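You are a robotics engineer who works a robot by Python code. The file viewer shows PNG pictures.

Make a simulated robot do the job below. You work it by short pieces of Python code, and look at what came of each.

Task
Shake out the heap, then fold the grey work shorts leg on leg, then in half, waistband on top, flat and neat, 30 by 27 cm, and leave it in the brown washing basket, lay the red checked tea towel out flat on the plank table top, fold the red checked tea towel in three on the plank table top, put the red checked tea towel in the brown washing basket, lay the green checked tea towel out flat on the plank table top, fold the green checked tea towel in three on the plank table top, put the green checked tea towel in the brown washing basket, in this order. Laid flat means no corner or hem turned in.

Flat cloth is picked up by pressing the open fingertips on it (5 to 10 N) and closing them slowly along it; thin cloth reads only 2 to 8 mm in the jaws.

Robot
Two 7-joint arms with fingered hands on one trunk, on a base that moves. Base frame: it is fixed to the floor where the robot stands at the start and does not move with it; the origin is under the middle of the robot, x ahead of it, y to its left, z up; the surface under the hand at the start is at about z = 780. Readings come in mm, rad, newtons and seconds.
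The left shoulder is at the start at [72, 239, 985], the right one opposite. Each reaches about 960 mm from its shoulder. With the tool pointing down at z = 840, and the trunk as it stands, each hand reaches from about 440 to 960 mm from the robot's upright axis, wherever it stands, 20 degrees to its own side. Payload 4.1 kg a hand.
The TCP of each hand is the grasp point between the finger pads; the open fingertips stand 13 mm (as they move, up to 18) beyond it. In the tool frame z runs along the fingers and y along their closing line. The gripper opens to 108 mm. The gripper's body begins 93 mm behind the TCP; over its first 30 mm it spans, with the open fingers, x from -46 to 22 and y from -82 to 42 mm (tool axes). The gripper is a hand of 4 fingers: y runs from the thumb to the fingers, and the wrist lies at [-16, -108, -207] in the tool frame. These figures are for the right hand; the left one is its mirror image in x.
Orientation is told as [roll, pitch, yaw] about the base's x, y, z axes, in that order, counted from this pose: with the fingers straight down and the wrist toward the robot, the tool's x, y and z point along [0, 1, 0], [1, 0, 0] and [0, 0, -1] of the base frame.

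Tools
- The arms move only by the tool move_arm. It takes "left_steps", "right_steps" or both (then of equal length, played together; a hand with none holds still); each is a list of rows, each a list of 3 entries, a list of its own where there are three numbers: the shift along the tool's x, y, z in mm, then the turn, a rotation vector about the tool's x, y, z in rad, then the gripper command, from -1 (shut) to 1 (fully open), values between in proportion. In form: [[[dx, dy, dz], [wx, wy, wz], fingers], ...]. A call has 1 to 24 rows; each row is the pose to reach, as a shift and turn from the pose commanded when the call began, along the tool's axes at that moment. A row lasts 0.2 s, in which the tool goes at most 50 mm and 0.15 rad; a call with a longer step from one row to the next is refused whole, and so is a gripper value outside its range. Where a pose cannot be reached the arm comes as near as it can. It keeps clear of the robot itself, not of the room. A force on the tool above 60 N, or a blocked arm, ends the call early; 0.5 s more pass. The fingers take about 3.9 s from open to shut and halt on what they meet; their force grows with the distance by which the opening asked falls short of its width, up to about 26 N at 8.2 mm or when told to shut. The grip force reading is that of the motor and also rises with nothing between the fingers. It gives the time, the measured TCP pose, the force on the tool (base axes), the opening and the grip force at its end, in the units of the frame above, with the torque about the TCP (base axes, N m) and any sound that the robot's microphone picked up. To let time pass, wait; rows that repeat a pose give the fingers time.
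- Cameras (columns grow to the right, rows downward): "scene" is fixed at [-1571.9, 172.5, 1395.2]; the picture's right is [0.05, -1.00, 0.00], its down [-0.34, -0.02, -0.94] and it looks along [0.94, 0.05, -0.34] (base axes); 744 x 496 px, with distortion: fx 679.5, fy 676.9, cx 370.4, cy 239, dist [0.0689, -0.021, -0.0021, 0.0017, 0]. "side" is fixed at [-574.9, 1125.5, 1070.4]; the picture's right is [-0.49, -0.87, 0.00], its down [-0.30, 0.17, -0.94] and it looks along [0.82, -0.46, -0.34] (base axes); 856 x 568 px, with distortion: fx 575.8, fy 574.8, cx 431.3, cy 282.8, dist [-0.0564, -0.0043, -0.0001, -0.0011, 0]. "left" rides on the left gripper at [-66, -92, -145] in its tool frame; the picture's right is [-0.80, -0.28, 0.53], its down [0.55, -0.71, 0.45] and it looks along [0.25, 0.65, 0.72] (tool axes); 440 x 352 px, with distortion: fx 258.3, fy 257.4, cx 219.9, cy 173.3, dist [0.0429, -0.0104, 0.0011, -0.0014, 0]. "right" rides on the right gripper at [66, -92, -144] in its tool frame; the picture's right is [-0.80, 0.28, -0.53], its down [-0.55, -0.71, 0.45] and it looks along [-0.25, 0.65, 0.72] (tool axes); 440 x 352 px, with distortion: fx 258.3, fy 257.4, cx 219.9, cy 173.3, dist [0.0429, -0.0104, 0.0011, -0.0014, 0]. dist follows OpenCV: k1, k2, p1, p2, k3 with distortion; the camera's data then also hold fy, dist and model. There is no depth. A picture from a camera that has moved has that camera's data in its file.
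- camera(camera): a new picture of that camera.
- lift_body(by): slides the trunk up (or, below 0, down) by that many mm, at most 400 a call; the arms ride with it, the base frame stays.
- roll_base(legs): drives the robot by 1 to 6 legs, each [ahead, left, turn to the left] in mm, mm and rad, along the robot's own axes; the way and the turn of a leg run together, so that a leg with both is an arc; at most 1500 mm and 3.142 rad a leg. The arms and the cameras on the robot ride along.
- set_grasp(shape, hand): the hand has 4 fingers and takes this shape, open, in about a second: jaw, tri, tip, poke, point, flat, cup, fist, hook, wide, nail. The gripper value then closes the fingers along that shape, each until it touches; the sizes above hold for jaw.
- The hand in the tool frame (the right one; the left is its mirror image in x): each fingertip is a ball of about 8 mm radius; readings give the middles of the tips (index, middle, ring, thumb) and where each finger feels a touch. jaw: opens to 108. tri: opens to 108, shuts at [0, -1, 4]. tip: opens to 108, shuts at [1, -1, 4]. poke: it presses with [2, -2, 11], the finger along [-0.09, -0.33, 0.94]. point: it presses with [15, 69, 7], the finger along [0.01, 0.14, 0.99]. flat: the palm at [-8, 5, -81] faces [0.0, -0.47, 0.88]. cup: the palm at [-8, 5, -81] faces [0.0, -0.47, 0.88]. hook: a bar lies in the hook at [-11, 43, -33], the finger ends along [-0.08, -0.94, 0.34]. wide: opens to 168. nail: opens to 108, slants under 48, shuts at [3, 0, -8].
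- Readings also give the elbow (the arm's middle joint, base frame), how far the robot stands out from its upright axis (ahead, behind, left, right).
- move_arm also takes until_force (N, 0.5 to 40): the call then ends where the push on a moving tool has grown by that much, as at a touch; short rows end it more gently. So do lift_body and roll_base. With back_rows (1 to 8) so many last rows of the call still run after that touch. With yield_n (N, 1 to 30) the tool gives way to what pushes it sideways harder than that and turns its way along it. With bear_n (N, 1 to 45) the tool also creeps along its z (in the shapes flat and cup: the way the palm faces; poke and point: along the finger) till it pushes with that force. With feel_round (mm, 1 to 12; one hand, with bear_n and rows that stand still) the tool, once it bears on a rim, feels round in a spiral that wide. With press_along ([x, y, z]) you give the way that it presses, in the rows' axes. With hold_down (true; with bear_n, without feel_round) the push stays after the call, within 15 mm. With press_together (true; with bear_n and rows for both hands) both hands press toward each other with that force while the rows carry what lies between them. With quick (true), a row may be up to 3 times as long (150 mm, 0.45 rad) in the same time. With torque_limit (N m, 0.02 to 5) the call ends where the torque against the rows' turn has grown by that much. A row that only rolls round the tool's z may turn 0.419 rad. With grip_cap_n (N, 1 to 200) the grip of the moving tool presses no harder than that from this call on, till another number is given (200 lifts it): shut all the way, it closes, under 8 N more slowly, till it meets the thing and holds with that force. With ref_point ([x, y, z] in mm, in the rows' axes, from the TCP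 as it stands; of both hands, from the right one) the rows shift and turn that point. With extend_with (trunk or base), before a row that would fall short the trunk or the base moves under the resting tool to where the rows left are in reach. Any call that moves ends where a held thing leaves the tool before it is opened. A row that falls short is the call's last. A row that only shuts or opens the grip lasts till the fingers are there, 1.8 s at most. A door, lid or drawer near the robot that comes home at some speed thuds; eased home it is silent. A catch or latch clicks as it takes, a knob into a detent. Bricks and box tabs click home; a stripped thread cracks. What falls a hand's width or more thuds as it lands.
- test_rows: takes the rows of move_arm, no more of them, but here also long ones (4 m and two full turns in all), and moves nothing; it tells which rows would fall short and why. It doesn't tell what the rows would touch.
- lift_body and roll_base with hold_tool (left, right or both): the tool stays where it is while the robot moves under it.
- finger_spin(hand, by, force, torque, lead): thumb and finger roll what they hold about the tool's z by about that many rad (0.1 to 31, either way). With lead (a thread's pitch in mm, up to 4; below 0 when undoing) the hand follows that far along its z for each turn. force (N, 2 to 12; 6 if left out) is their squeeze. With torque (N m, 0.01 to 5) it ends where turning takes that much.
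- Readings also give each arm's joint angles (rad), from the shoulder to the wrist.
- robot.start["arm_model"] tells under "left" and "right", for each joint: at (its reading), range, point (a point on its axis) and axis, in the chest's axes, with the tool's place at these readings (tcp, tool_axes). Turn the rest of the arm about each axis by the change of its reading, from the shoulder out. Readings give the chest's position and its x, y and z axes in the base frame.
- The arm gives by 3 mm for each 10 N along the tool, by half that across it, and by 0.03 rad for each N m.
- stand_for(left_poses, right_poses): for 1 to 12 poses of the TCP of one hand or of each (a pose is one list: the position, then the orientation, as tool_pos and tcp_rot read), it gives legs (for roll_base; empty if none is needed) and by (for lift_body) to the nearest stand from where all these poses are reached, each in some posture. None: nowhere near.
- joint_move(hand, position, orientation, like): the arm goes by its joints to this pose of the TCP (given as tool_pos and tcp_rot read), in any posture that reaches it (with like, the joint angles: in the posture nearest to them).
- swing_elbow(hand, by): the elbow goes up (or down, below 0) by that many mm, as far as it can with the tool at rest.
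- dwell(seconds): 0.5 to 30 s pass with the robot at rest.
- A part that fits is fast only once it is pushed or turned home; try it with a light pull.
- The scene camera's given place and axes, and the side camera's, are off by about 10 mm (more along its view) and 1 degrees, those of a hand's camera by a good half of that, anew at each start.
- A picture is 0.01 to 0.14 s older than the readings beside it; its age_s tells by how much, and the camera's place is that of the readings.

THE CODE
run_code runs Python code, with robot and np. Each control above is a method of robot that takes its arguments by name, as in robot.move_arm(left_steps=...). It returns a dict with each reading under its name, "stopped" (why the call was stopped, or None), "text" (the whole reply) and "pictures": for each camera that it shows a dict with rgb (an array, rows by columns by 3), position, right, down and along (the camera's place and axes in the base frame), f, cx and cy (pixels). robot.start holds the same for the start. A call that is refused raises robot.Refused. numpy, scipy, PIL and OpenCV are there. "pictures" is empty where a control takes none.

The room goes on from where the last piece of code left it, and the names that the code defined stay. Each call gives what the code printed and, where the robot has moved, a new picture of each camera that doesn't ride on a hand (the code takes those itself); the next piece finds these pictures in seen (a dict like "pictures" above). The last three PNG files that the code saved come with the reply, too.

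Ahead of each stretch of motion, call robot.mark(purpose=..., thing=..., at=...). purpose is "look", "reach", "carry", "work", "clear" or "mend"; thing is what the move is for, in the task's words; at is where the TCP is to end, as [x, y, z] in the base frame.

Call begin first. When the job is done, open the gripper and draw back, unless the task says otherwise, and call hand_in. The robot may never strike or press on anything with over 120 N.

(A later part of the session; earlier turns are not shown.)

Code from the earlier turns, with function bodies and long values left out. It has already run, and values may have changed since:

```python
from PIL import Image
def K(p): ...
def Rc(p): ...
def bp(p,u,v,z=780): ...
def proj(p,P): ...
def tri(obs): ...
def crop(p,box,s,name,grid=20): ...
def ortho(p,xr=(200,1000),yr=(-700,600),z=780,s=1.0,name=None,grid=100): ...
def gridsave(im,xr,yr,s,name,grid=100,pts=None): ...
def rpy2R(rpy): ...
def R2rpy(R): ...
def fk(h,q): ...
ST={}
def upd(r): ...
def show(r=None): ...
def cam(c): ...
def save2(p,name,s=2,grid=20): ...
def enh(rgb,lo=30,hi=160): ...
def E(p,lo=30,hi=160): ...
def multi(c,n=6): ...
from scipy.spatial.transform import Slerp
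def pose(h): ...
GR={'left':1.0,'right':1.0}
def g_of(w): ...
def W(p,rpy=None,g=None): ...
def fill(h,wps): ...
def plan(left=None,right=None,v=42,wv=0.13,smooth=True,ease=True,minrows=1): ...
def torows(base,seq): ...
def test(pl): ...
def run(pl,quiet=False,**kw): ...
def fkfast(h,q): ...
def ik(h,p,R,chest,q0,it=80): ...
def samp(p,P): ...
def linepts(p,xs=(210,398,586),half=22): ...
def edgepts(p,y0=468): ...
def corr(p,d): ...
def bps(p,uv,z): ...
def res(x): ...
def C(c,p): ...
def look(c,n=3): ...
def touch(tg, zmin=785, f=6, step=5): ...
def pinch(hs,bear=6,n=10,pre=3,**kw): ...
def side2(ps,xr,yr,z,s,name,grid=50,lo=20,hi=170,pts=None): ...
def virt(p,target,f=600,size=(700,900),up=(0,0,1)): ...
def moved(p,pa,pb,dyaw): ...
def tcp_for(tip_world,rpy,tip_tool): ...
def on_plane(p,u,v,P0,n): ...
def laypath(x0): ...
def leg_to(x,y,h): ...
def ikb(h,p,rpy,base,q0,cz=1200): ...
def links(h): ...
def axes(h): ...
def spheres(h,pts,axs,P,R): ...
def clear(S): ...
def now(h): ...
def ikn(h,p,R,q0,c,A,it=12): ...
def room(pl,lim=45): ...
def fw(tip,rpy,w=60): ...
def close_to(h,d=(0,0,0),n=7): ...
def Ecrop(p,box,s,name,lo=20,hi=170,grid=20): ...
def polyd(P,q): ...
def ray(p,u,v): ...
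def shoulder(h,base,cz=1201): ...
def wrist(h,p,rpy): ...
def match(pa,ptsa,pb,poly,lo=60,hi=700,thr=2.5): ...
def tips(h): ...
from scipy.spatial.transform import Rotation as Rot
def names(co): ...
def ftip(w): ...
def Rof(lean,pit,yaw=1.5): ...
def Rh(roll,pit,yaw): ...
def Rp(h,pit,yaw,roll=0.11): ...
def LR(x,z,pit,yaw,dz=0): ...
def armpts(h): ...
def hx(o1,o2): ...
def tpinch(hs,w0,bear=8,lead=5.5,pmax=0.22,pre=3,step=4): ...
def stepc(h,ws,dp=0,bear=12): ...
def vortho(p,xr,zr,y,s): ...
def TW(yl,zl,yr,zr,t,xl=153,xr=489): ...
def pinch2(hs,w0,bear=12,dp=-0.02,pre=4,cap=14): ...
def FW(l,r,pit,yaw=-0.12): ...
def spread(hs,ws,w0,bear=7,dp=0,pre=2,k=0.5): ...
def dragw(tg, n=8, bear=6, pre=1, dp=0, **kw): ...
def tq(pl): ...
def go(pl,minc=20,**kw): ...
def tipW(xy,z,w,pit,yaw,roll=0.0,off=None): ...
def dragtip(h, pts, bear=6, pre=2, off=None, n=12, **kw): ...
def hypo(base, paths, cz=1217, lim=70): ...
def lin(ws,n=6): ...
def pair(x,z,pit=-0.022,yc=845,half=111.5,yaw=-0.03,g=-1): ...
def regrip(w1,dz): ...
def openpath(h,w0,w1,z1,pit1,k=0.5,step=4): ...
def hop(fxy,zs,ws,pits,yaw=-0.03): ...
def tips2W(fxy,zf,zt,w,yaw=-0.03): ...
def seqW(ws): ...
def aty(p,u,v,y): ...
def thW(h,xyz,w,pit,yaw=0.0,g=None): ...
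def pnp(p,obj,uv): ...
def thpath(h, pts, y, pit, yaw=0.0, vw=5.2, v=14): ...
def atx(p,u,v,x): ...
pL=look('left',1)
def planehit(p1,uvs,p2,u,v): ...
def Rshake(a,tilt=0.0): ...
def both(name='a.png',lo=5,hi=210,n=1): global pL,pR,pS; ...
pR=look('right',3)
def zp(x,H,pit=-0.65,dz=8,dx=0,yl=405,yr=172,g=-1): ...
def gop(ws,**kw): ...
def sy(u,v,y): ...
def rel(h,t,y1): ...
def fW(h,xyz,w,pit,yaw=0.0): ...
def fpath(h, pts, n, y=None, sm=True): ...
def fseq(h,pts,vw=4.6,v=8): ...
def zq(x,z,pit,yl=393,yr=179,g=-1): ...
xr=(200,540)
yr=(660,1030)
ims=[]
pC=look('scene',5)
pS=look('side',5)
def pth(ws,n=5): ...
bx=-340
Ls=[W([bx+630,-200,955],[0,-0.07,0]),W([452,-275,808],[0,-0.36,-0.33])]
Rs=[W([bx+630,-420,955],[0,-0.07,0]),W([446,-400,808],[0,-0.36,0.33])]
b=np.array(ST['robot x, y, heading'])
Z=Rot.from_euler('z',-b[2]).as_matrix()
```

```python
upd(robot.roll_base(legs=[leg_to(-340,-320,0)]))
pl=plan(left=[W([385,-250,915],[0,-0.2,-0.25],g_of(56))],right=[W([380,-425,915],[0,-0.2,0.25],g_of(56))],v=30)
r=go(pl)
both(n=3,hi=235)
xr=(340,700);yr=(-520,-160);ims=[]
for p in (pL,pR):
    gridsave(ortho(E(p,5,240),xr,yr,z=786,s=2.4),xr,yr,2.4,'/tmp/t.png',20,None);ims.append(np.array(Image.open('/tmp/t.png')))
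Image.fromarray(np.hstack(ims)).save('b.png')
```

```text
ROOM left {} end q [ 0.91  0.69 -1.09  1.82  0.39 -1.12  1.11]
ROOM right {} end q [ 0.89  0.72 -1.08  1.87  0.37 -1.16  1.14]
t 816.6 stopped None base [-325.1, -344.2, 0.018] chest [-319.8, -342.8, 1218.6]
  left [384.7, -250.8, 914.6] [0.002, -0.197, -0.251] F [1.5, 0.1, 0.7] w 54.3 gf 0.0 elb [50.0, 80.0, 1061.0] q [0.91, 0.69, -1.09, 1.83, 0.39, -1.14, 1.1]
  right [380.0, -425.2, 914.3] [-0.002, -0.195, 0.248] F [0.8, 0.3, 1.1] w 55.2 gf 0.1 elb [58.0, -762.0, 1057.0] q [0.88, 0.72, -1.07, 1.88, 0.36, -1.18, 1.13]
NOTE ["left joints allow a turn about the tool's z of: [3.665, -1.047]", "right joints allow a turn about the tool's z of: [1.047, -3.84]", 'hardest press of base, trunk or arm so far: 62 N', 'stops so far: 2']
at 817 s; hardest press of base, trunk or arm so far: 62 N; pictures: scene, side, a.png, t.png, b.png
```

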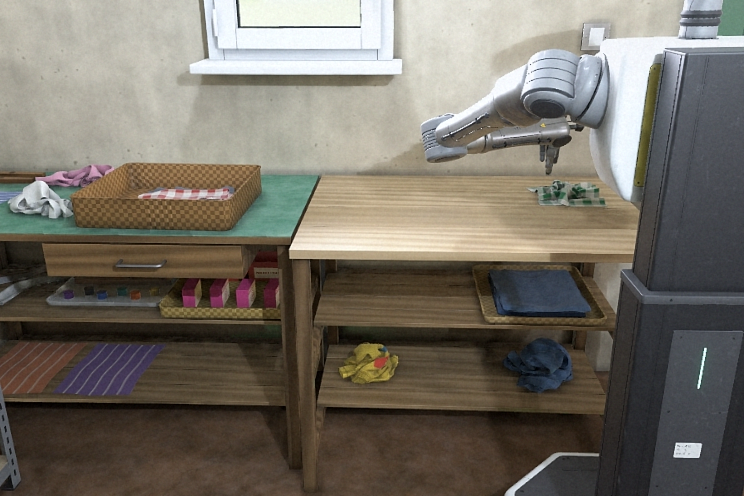

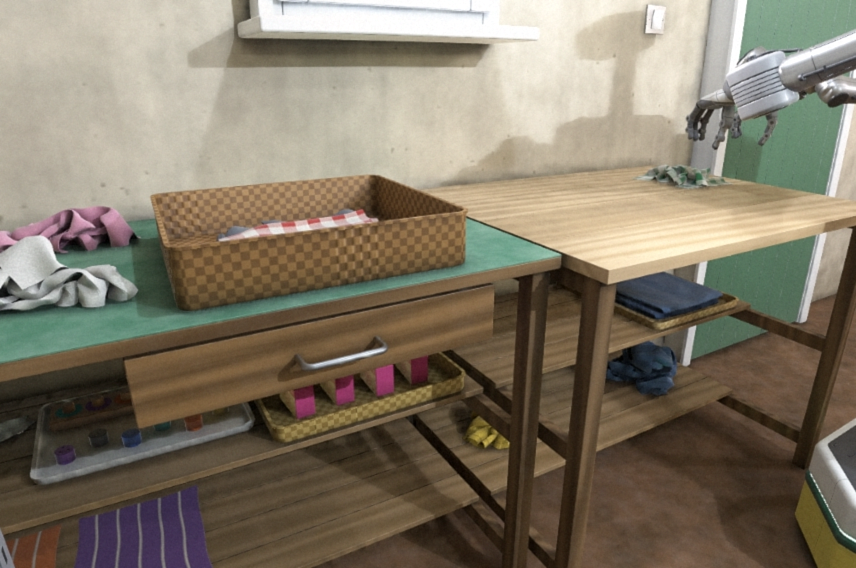

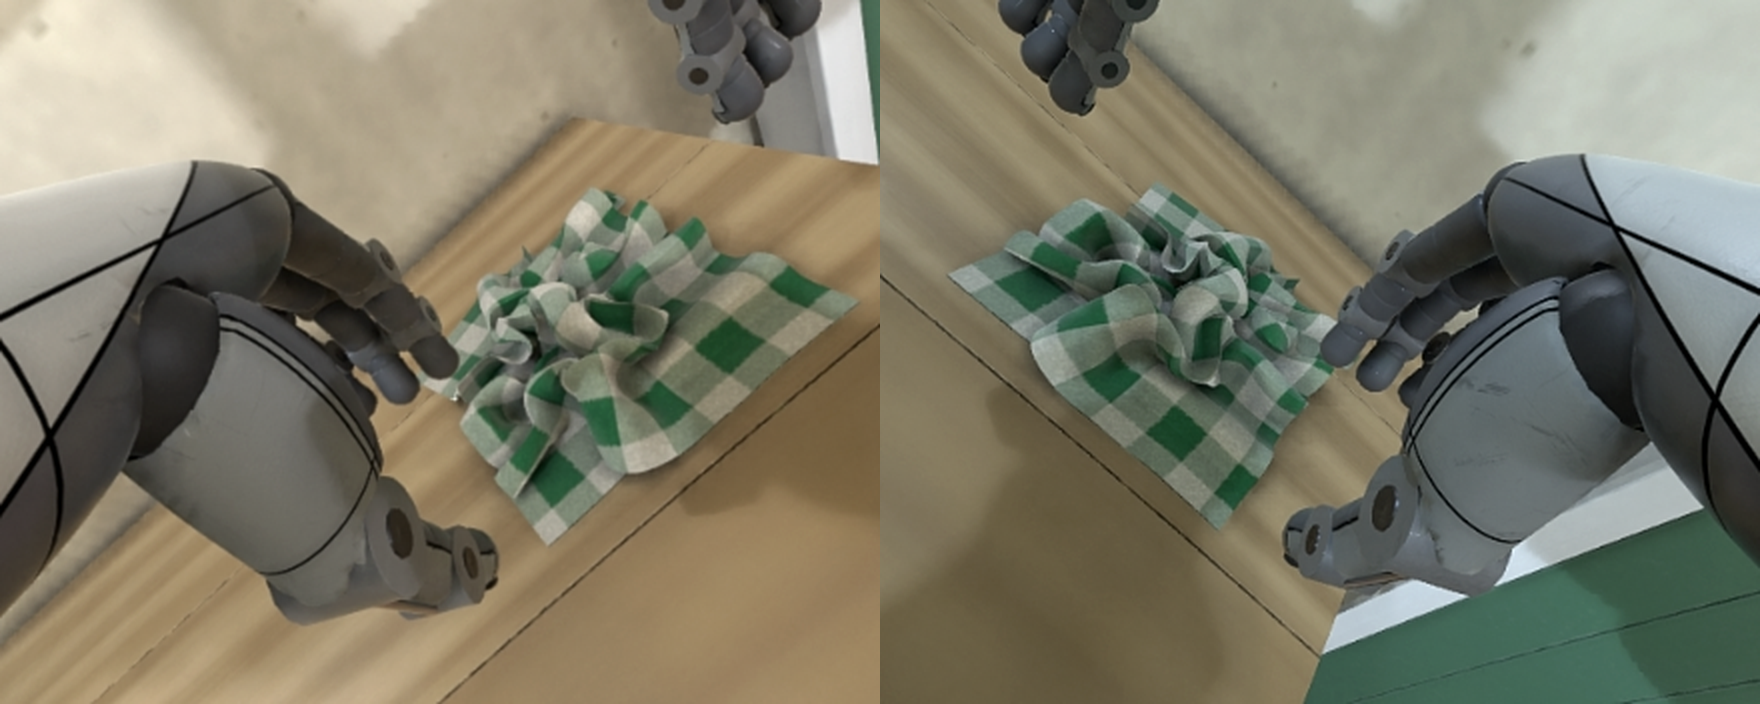

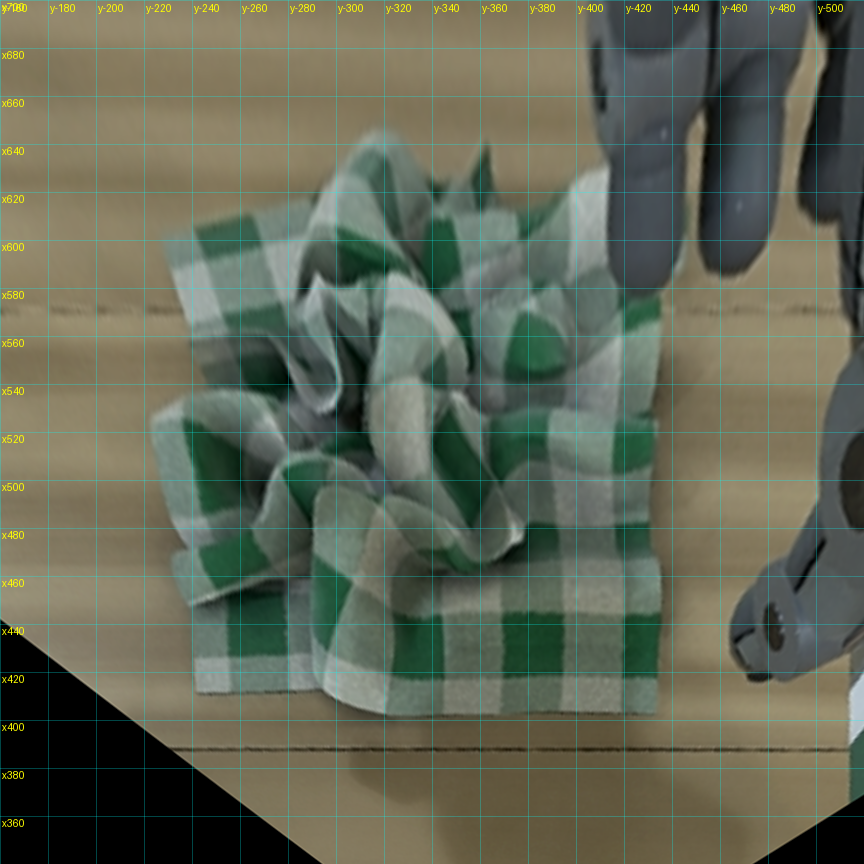

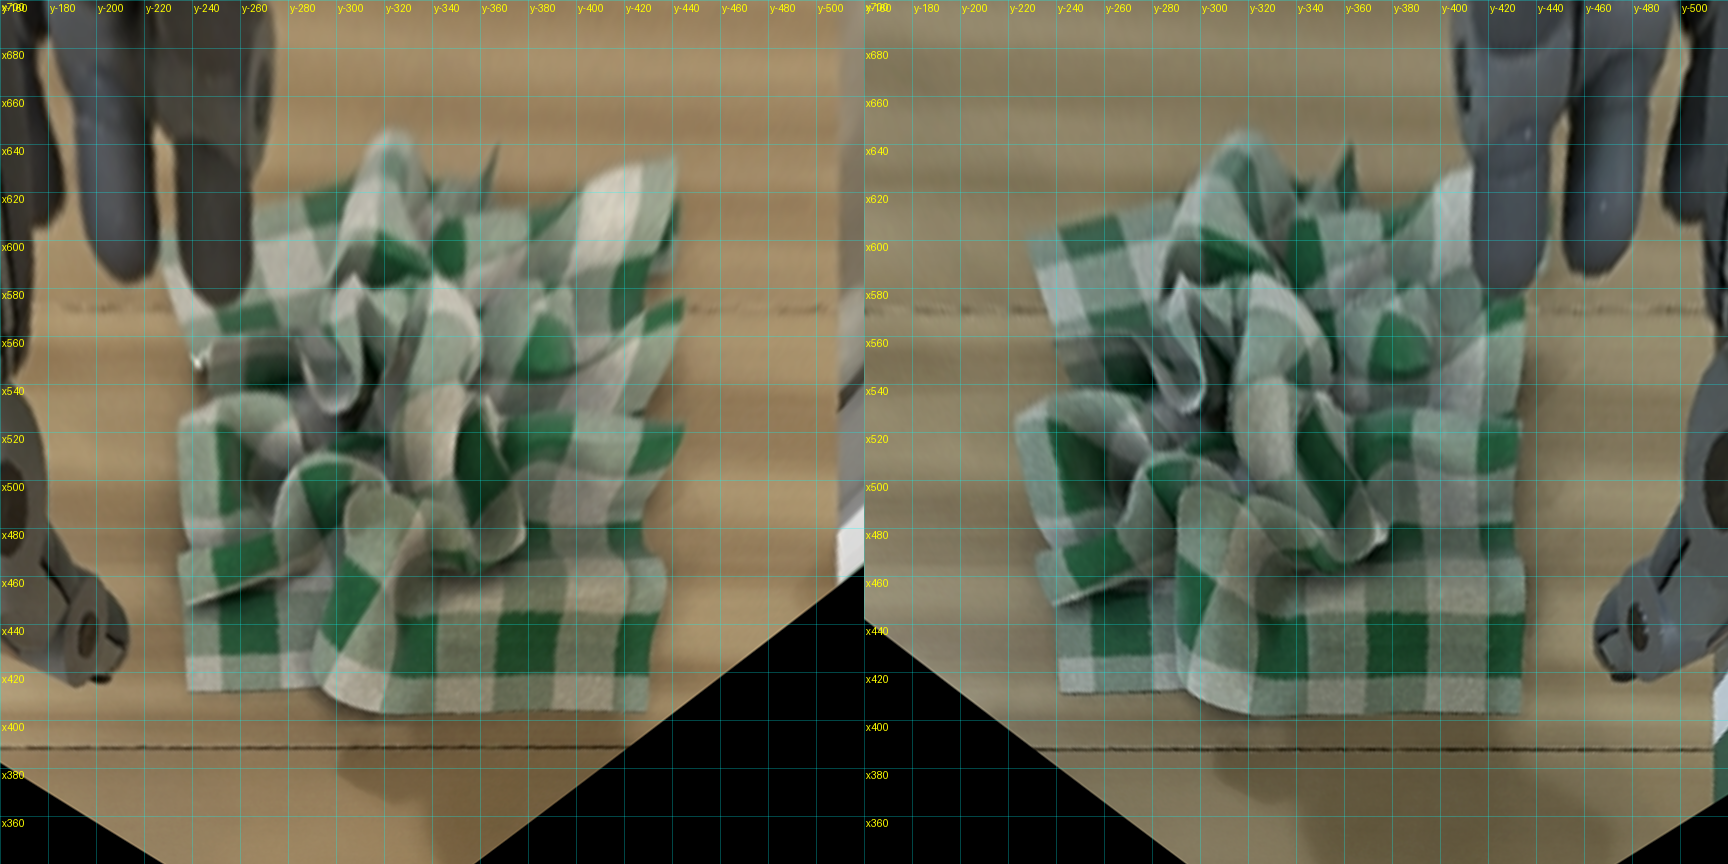

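```python
robot.mark(purpose='reach',thing='green checked tea towel',at=[470,-268,813])
pl=plan(left=[thW('left',[420,-256,850],70,-0.4,-0.28),thW('left',[432,-260,806],76,-0.48,-0.28)],right=[thW('right',[412,-416,850],70,-0.4,0.28),thW('right',[424,-412,806],76,-0.48,0.28)],v=22,wv=0.08)
r=go(pl,quiet=True)
if r and not r['stopped']:
    r=touch({'left':None,'right':None},zmin=pose('left')[0][2]-18,f=5,step=4)
print(tips('left'),tips('right'))
both(n=1,hi=220)
```

```text
ROOM left {} end q [ 0.76  0.45 -1.03  1.32 -0.13 -0.63  1.21]
ROOM right {} end q [ 0.74  0.49 -1.03  1.38 -0.16 -0.68  1.25]
NOTE ["left joints allow a turn about the tool's z of: [1.92, -0.873]", "right joints allow a turn about the tool's z of: [0.873, -2.269]", 'hardest press of base, trunk or arm so far: 62 N', 'stops so far: 2']
t 820.8 stopped stopped in row 5 (left hand): the force on the tool changed by as much as was asked; the commanded pose now lies on the row's line, as far along as the tool got base [-325.1, -344.2, 0.018] chest [-320.1, -342.7, 1218.1]
  left [469.3, -274.6, 814.3] [-0.004, -0.482, -0.277] F [3.1, -1.3, 3.2] w 74.0 gf 0.0 elb [24.0, 5.0, 972.0] q [0.74, 0.43, -1.01, 1.28, -0.17, -0.6, 1.22]
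  right [461.6, -396.1, 815.0] [0.002, -0.483, 0.281] F [0.3, 1.2, -0.5] w 75.4 gf 0.1 elb [29.0, -692.0, 970.0] q [0.72, 0.47, -1.01, 1.35, -0.2, -0.65, 1.25]
NOTE ["left joints allow a turn about the tool's z of: [1.92, -0.873]", "right joints allow a turn about the tool's z of: [0.873, -2.094]", 'hardest press of base, trunk or arm so far: 62 N', 'stops so far: 2', "stopped in row 5 (left hand): the force on the tool changed by as much as was asked; the commanded pose now lies on the row's line, as far along as the tool got"]
[[ 508.00843236 -294.66442579  832.73844035]
 [ 513.10601732 -276.78131655  831.41971685]
 [ 515.30831356 -258.56907886  835.596353  ]
 [ 434.07878545 -259.71087757  791.49057039]] [[ 498.85572031 -375.24128296  831.74590182]
 [ 504.13899271 -394.01378893  832.42417352]
 [ 508.60633218 -411.77864767  836.00225565]
 [ 425.71362431 -411.86396064  791.11348529]]
at 821 s; hardest press of base, trunk or arm so far: 62 N; pictures: scene, side, a.png
```

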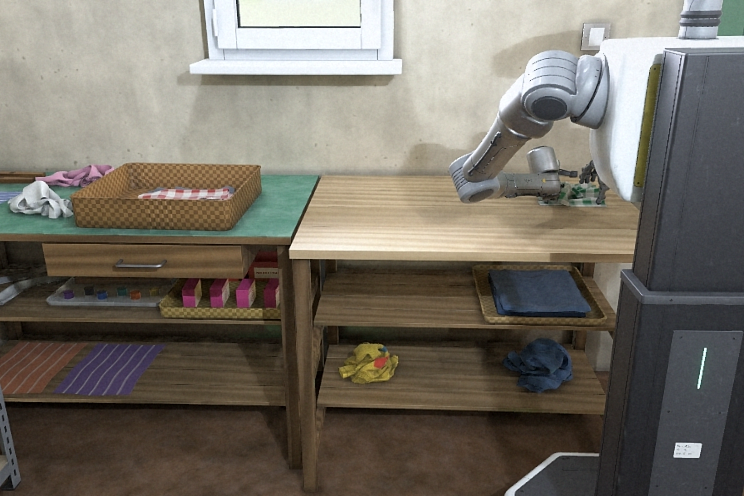

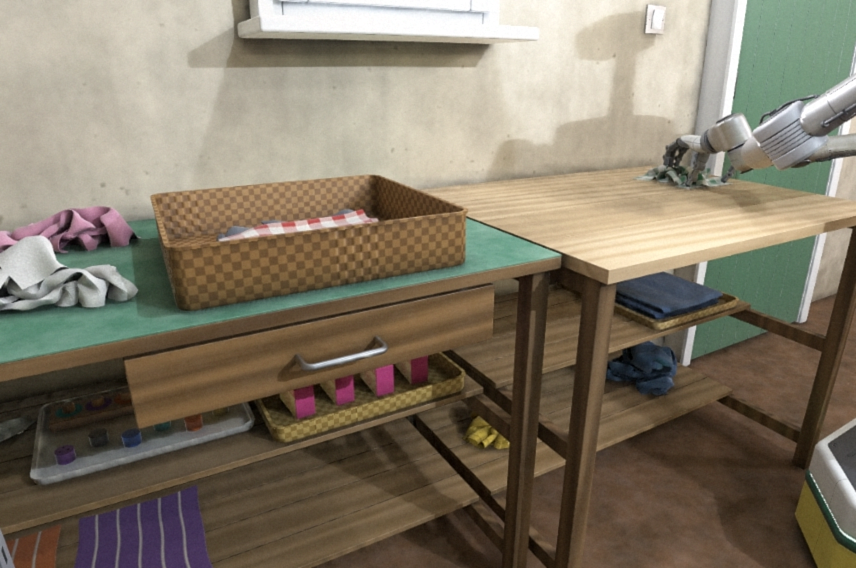

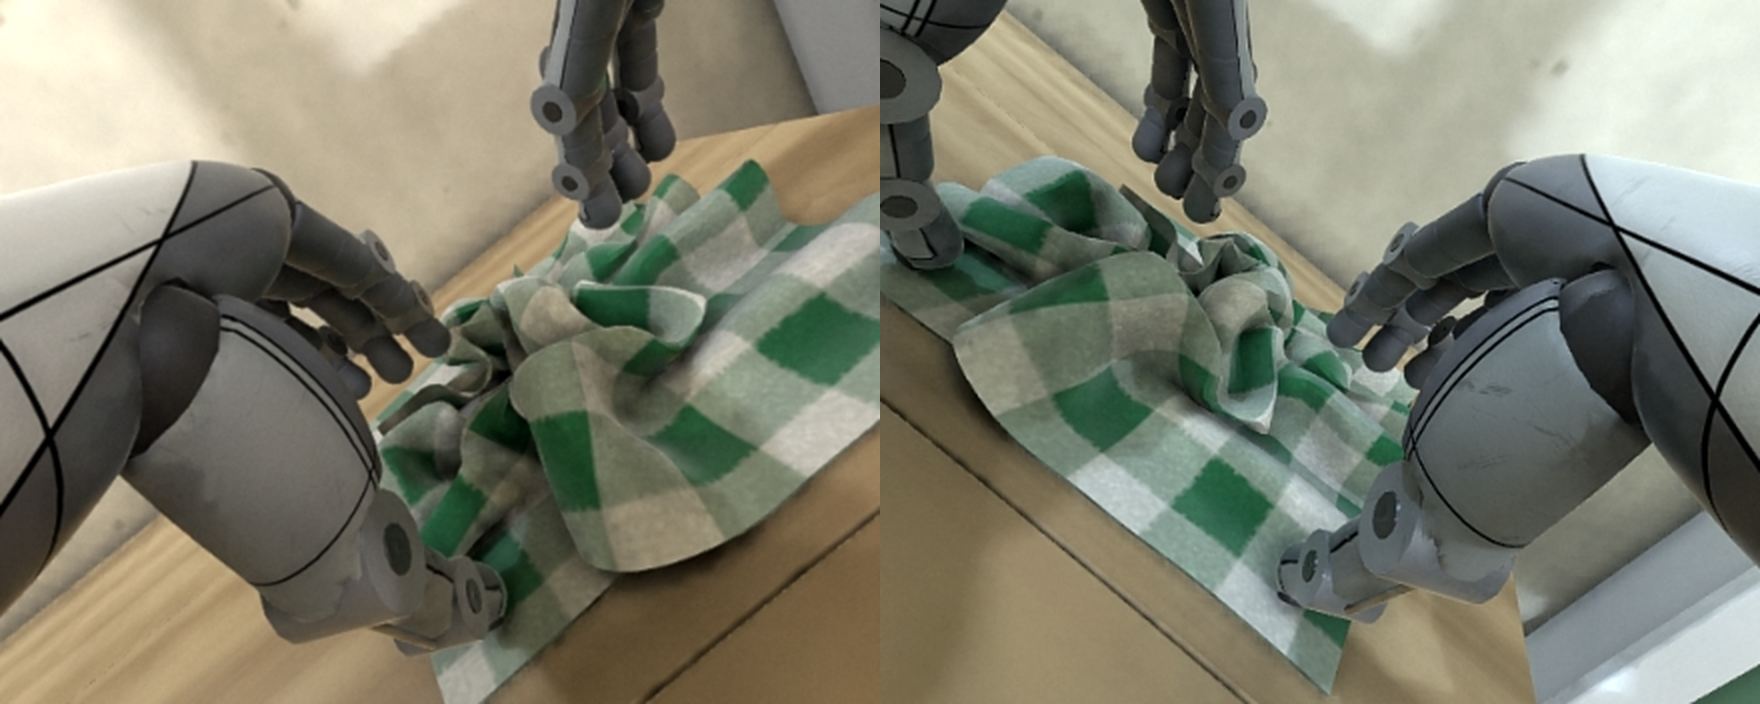

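```python
def tdrag(h,pts,n,pre=2):
    p,R=pose(h);e=ST[h+'_tcp_rot'];w=(GR[h]+1)*54;m=1 if h=='left' else -1
    t=p+R@np.array([m*(-1+8*w/108),-(w/2+8.3),3.0])
    P=np.array([[t[0],t[1],e[2]]]+[list(q) for q in pts],float);L=np.r_[0,np.cumsum(np.abs(np.diff(P[:,0]))+1e-3)];L/=L[-1];seq=[(p,R,GR[h])]*pre
    for i in range(n):
        f=(i+1)/n;f=f*f*(3-2*f)*0.5+f*0.5;q=[np.interp(f,L,P[:,k]) for k in range(3)]
        seq.append(thW(h,[q[0],q[1],t[2]],w,e[1],q[2]))
    return seq
robot.mark(purpose='work',thing='green checked tea towel',at=[280,-196,814])
pl={'left':tdrag('left',[(400,-230,-0.22),(345,-202,-0.12),(240,-190,0)],16),'right':tdrag('right',[(395,-420,0.22),(343,-418,0.12),(240,-412,0)],16)}
dn=(pose('left')[1].T@np.array([0,0,-1.])).round(3).tolist()
r=go(pl,bear_n=6,press_along=dn)
print(tips('left')[3],tips('right')[3])
both(n=1,hi=220)
```

```text
ROOM left {} end q [ 0.33  0.59 -0.96  1.92 -0.47 -1.11  1.32]
ROOM right {} end q [ 0.39  0.45 -1.03  1.86 -0.53 -1.26  1.34]
t 824.9 stopped None base [-325.1, -344.2, 0.018] chest [-322.8, -342.5, 1218.4]
  left [279.9, -194.5, 814.0] [-0.002, -0.487, 0.002] F [3.2, -2.1, 8.4] w 75.7 gf 0.2 elb [-131.0, 74.0, 901.0] q [0.29, 0.55, -0.91, 1.92, -0.48, -1.09, 1.26]
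  right [279.5, -407.5, 812.8] [0.003, -0.482, -0.002] F [1.5, 0.5, 5.9] w 74.9 gf 0.1 elb [-96.0, -698.0, 885.0] q [0.34, 0.41, -0.98, 1.86, -0.55, -1.22, 1.28]
NOTE ["left joints allow a turn about the tool's z of: [6.283, -0.698]", "right joints allow a turn about the tool's z of: [0.698, -2.443]", 'hardest press of base, trunk or arm so far: 62 N', 'stops so far: 2']
[ 242.05048051 -189.88089915  791.00939796] [ 240.76618967 -412.71741902  790.60517006]
at 825 s; hardest press of base, trunk or arm so far: 62 N; pictures: scene, side, a.png
```

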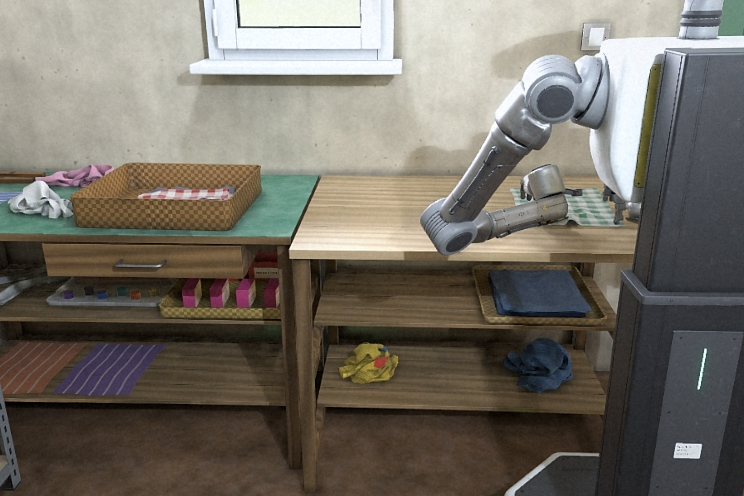

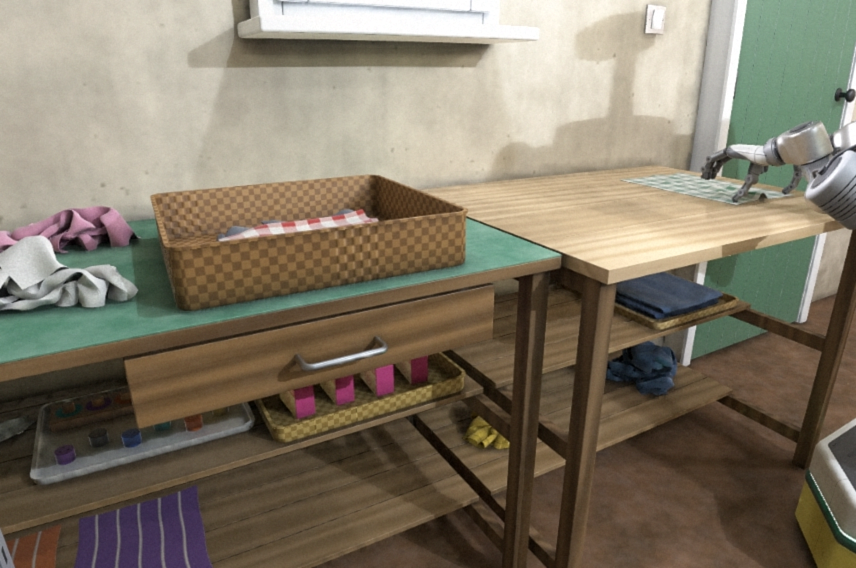

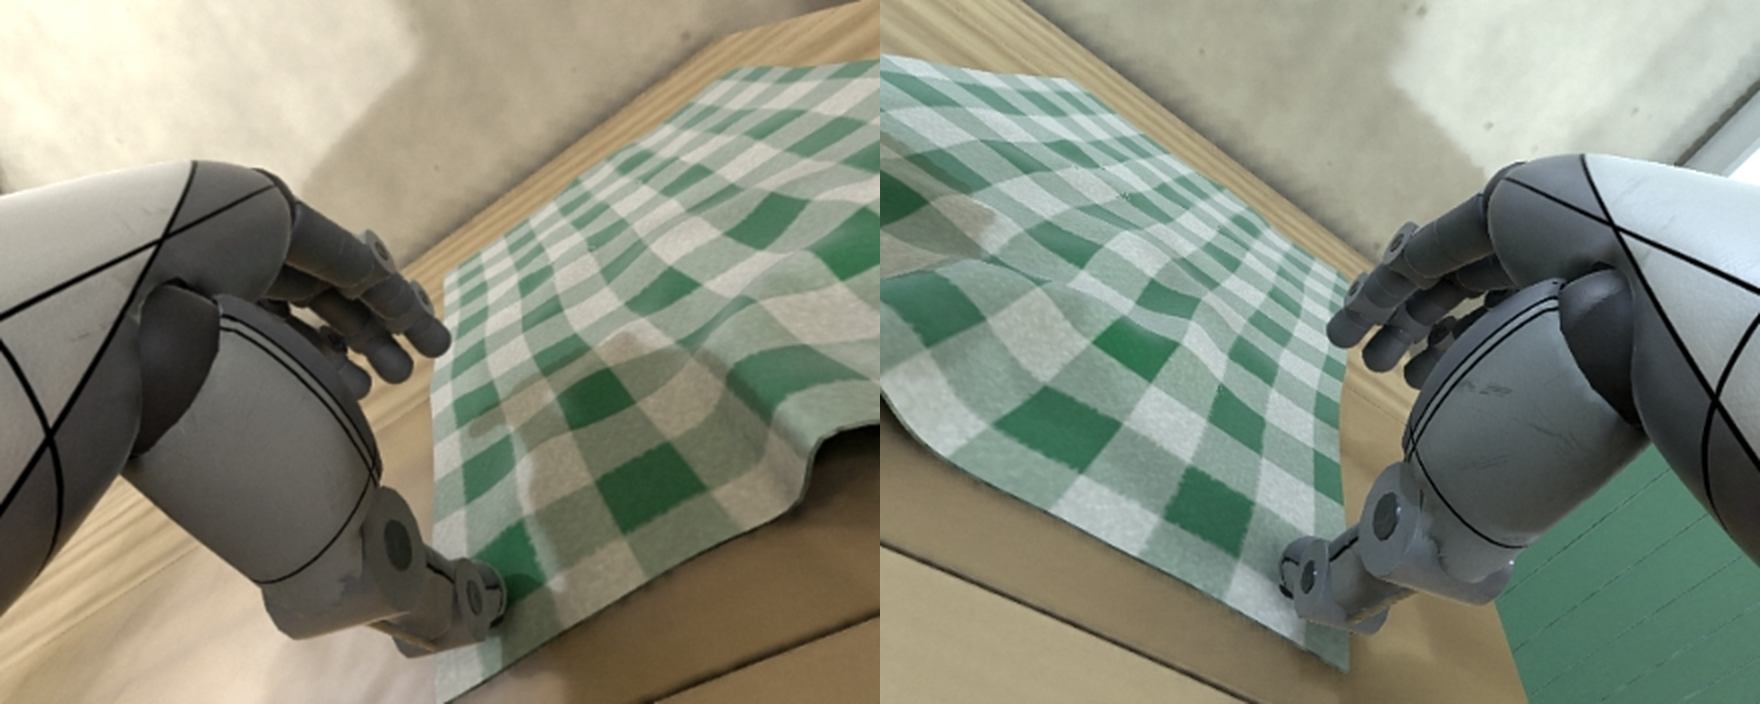

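```python
xr=(180,680);yr=(-500,-120);ims=[]
for p in (pL,pR):
    gridsave(ortho(E(p,5,240),xr,yr,z=784,s=2),xr,yr,2,'/tmp/t.png',20,None);ims.append(np.array(Image.open('/tmp/t.png')))
Image.fromarray(np.hstack(ims)).save('b.png')
for bx in(-510,-550):
    Ls=[W([bx+605,-186,814],[0,-0.48,0]),W([42,-190,762],[0,-0.62,0]),W([-5,-190,750],[0,-0.88,0]),W([12,-190,770],[0,-1.15,0]),W([20,-190,1020],[0,-0.65,0])]
    Rs=[W([w[0][0],-412,w[0][2]],w[1]) for w in Ls]
    for k in (4,5): hypo((bx,-347,0.018),{'left':pth(Ls[:k]),'right':pth(Rs[:k])})
```

```text
(-510, -347, 0.018) left {'table': (34, 'palm', 4)} elbow y 68.0 79.0 q [ 0.04  0.54 -0.94  1.52 -1.79 -1.05  2.28]
(-510, -347, 0.018) right {'table': (34, 'palm', 4)} elbow y -721.0 -702.0 q [ 0.17  0.42 -1.16  1.46 -1.64 -1.25  2.12]
(-510, -347, 0.018) left {'table': (34, 'palm', 4)} elbow y 23.0 79.0 q [ 0.26  0.41 -0.72  2.48 -0.47 -1.49  0.79]
(-510, -347, 0.018) right {'table': (34, 'palm', 4)} elbow y -727.0 -626.0 q [ 0.34  0.2  -0.86  2.36 -0.66 -1.59  0.77]
(-550, -347, 0.018) left {'table': (34, 'palm', 4)} elbow y 59.0 79.0 q [ 0.11  0.52 -0.92  1.45 -1.77 -1.01  2.3 ]
(-550, -347, 0.018) right {'table': (34, 'palm', 4)} elbow y -713.0 -702.0 q [ 0.23  0.41 -1.12  1.38 -1.61 -1.21  2.15]
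(-550, -347, 0.018) left {'table': (34, 'palm', 4)} elbow y 29.0 79.0 q [ 0.33  0.43 -0.67  2.38 -0.4  -1.44  0.83]
(-550, -347, 0.018) right {'table': (34, 'palm', 4)} elbow y -718.0 -637.0 q [ 0.4   0.23 -0.8   2.27 -0.58 -1.55  0.82]
at 825 s; hardest press of base, trunk or arm so far: 62 N; pictures: t.png, b.png
```

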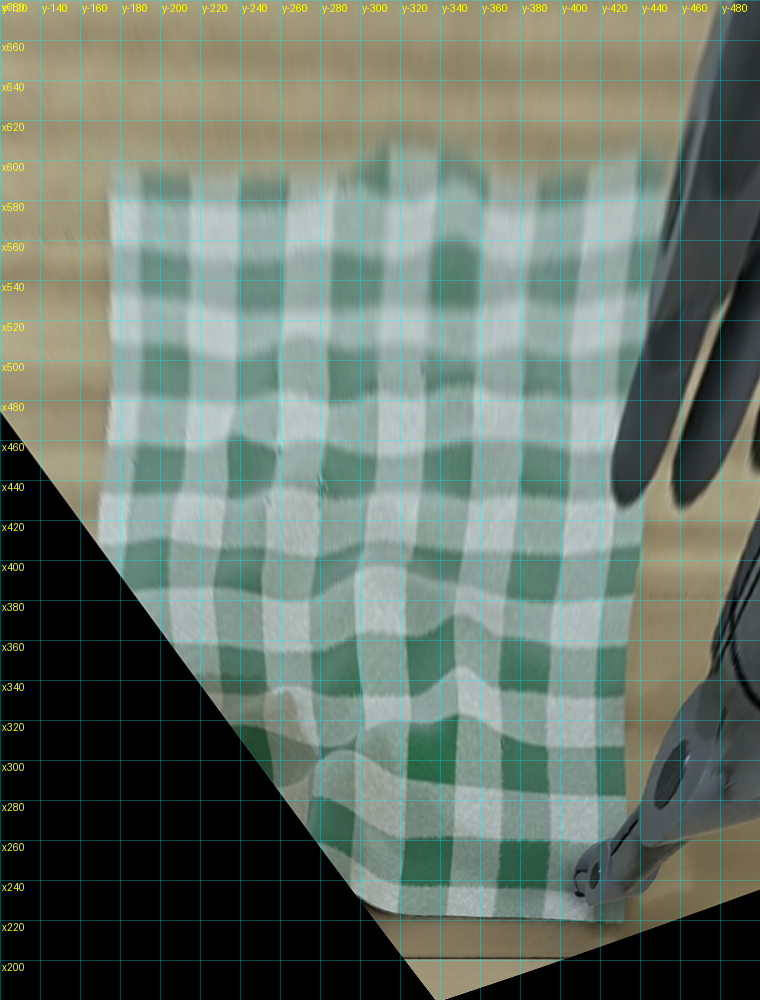

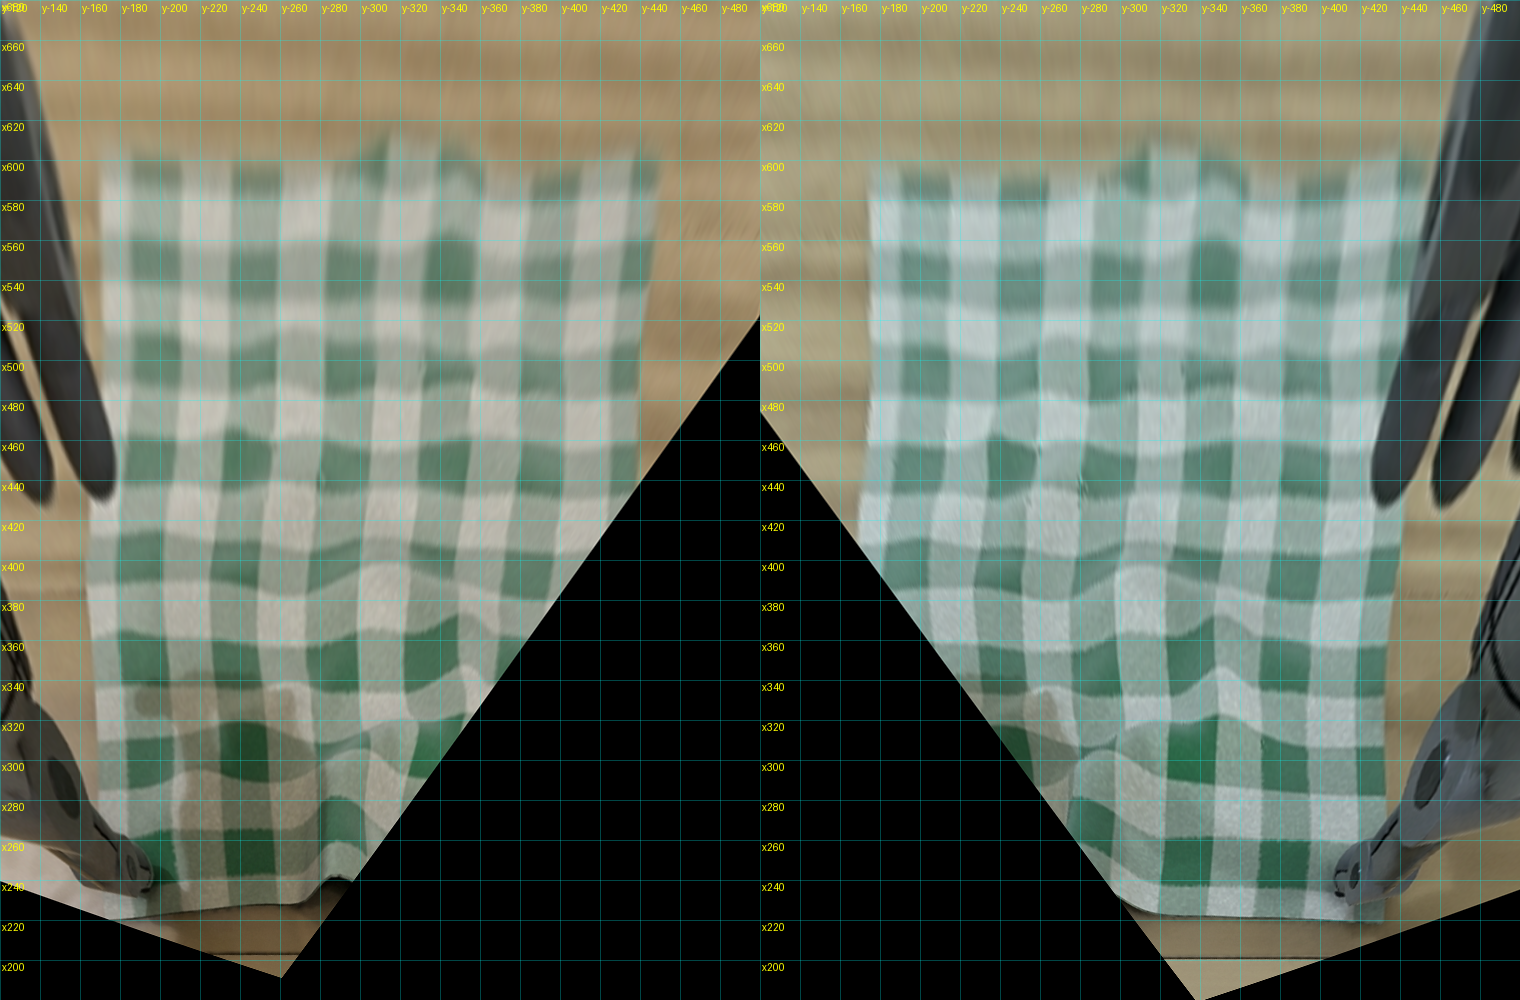

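```python
robot.mark(purpose='work',thing='green checked tea towel',at=[102,-184,814])
pl={'left':tdrag('left',[(236,-177,0)],4,pre=0),'right':tdrag('right',[(236,-415,0)],4,pre=0)}
r=go(pl,bear_n=6,press_along=dn,quiet=True)
print(tips('left')[3],tips('right')[3],ST['left_wrist_force'],ST['right_wrist_force'])
b=ST['robot x, y, heading']
r=upd(robot.roll_base(legs=[leg_to(b[0]-172,b[1],b[2])]));show()
print(tips('left')[3],tips('right')[3])
both(n=2,hi=220)
xr=(0,500);yr=(-500,-120);ims=[]
for p in (pL,pR):
    gridsave(ortho(E(p,5,240),xr,yr,z=784,s=2),xr,yr,2,'/tmp/t.png',20,None);ims.append(np.array(Image.open('/tmp/t.png')))
Image.fromarray(np.hstack(ims)).save('b.png')
```

```text
ROOM left {} end q [ 0.27  0.58 -0.9   1.93 -0.47 -1.07  1.27]
ROOM right {} end q [ 0.34  0.42 -0.98  1.86 -0.55 -1.22  1.28]
NOTE ["left joints allow a turn about the tool's z of: [6.109, -0.873]", "right joints allow a turn about the tool's z of: [0.873, -2.269]", 'hardest press of base, trunk or arm so far: 62 N', 'stops so far: 2']
[ 236.75292527 -176.51556457  791.31081763] [ 236.62157848 -414.57512198  790.27327098] [2.9, -4.0, 3.8] [1.0, 2.7, 4.1]
t 828.2 stopped None base [-494.9, -341.6, 0.022] chest [-490.4, -342.5, 1218.2]
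  left [107.6, -183.0, 813.7] [0.007, -0.475, -0.005] F [0.2, -3.7, 6.4] w 73.8 gf 0.0 elb [-303.0, 83.0, 904.0] q [0.28, 0.58, -0.9, 1.94, -0.46, -1.09, 1.25]
  right [107.4, -411.1, 812.7] [0.002, -0.475, -0.004] F [-2.2, -0.8, 5.5] w 76.0 gf 0.0 elb [-267.0, -701.0, 884.0] q [0.33, 0.42, -0.98, 1.87, -0.54, -1.23, 1.27]
[  67.66048404 -177.4870643   791.05154299] [  65.89435601 -416.33460894  791.69094513]
at 828 s; hardest press of base, trunk or arm so far: 62 N; pictures: scene, side, a.png, t.png, b.png
```

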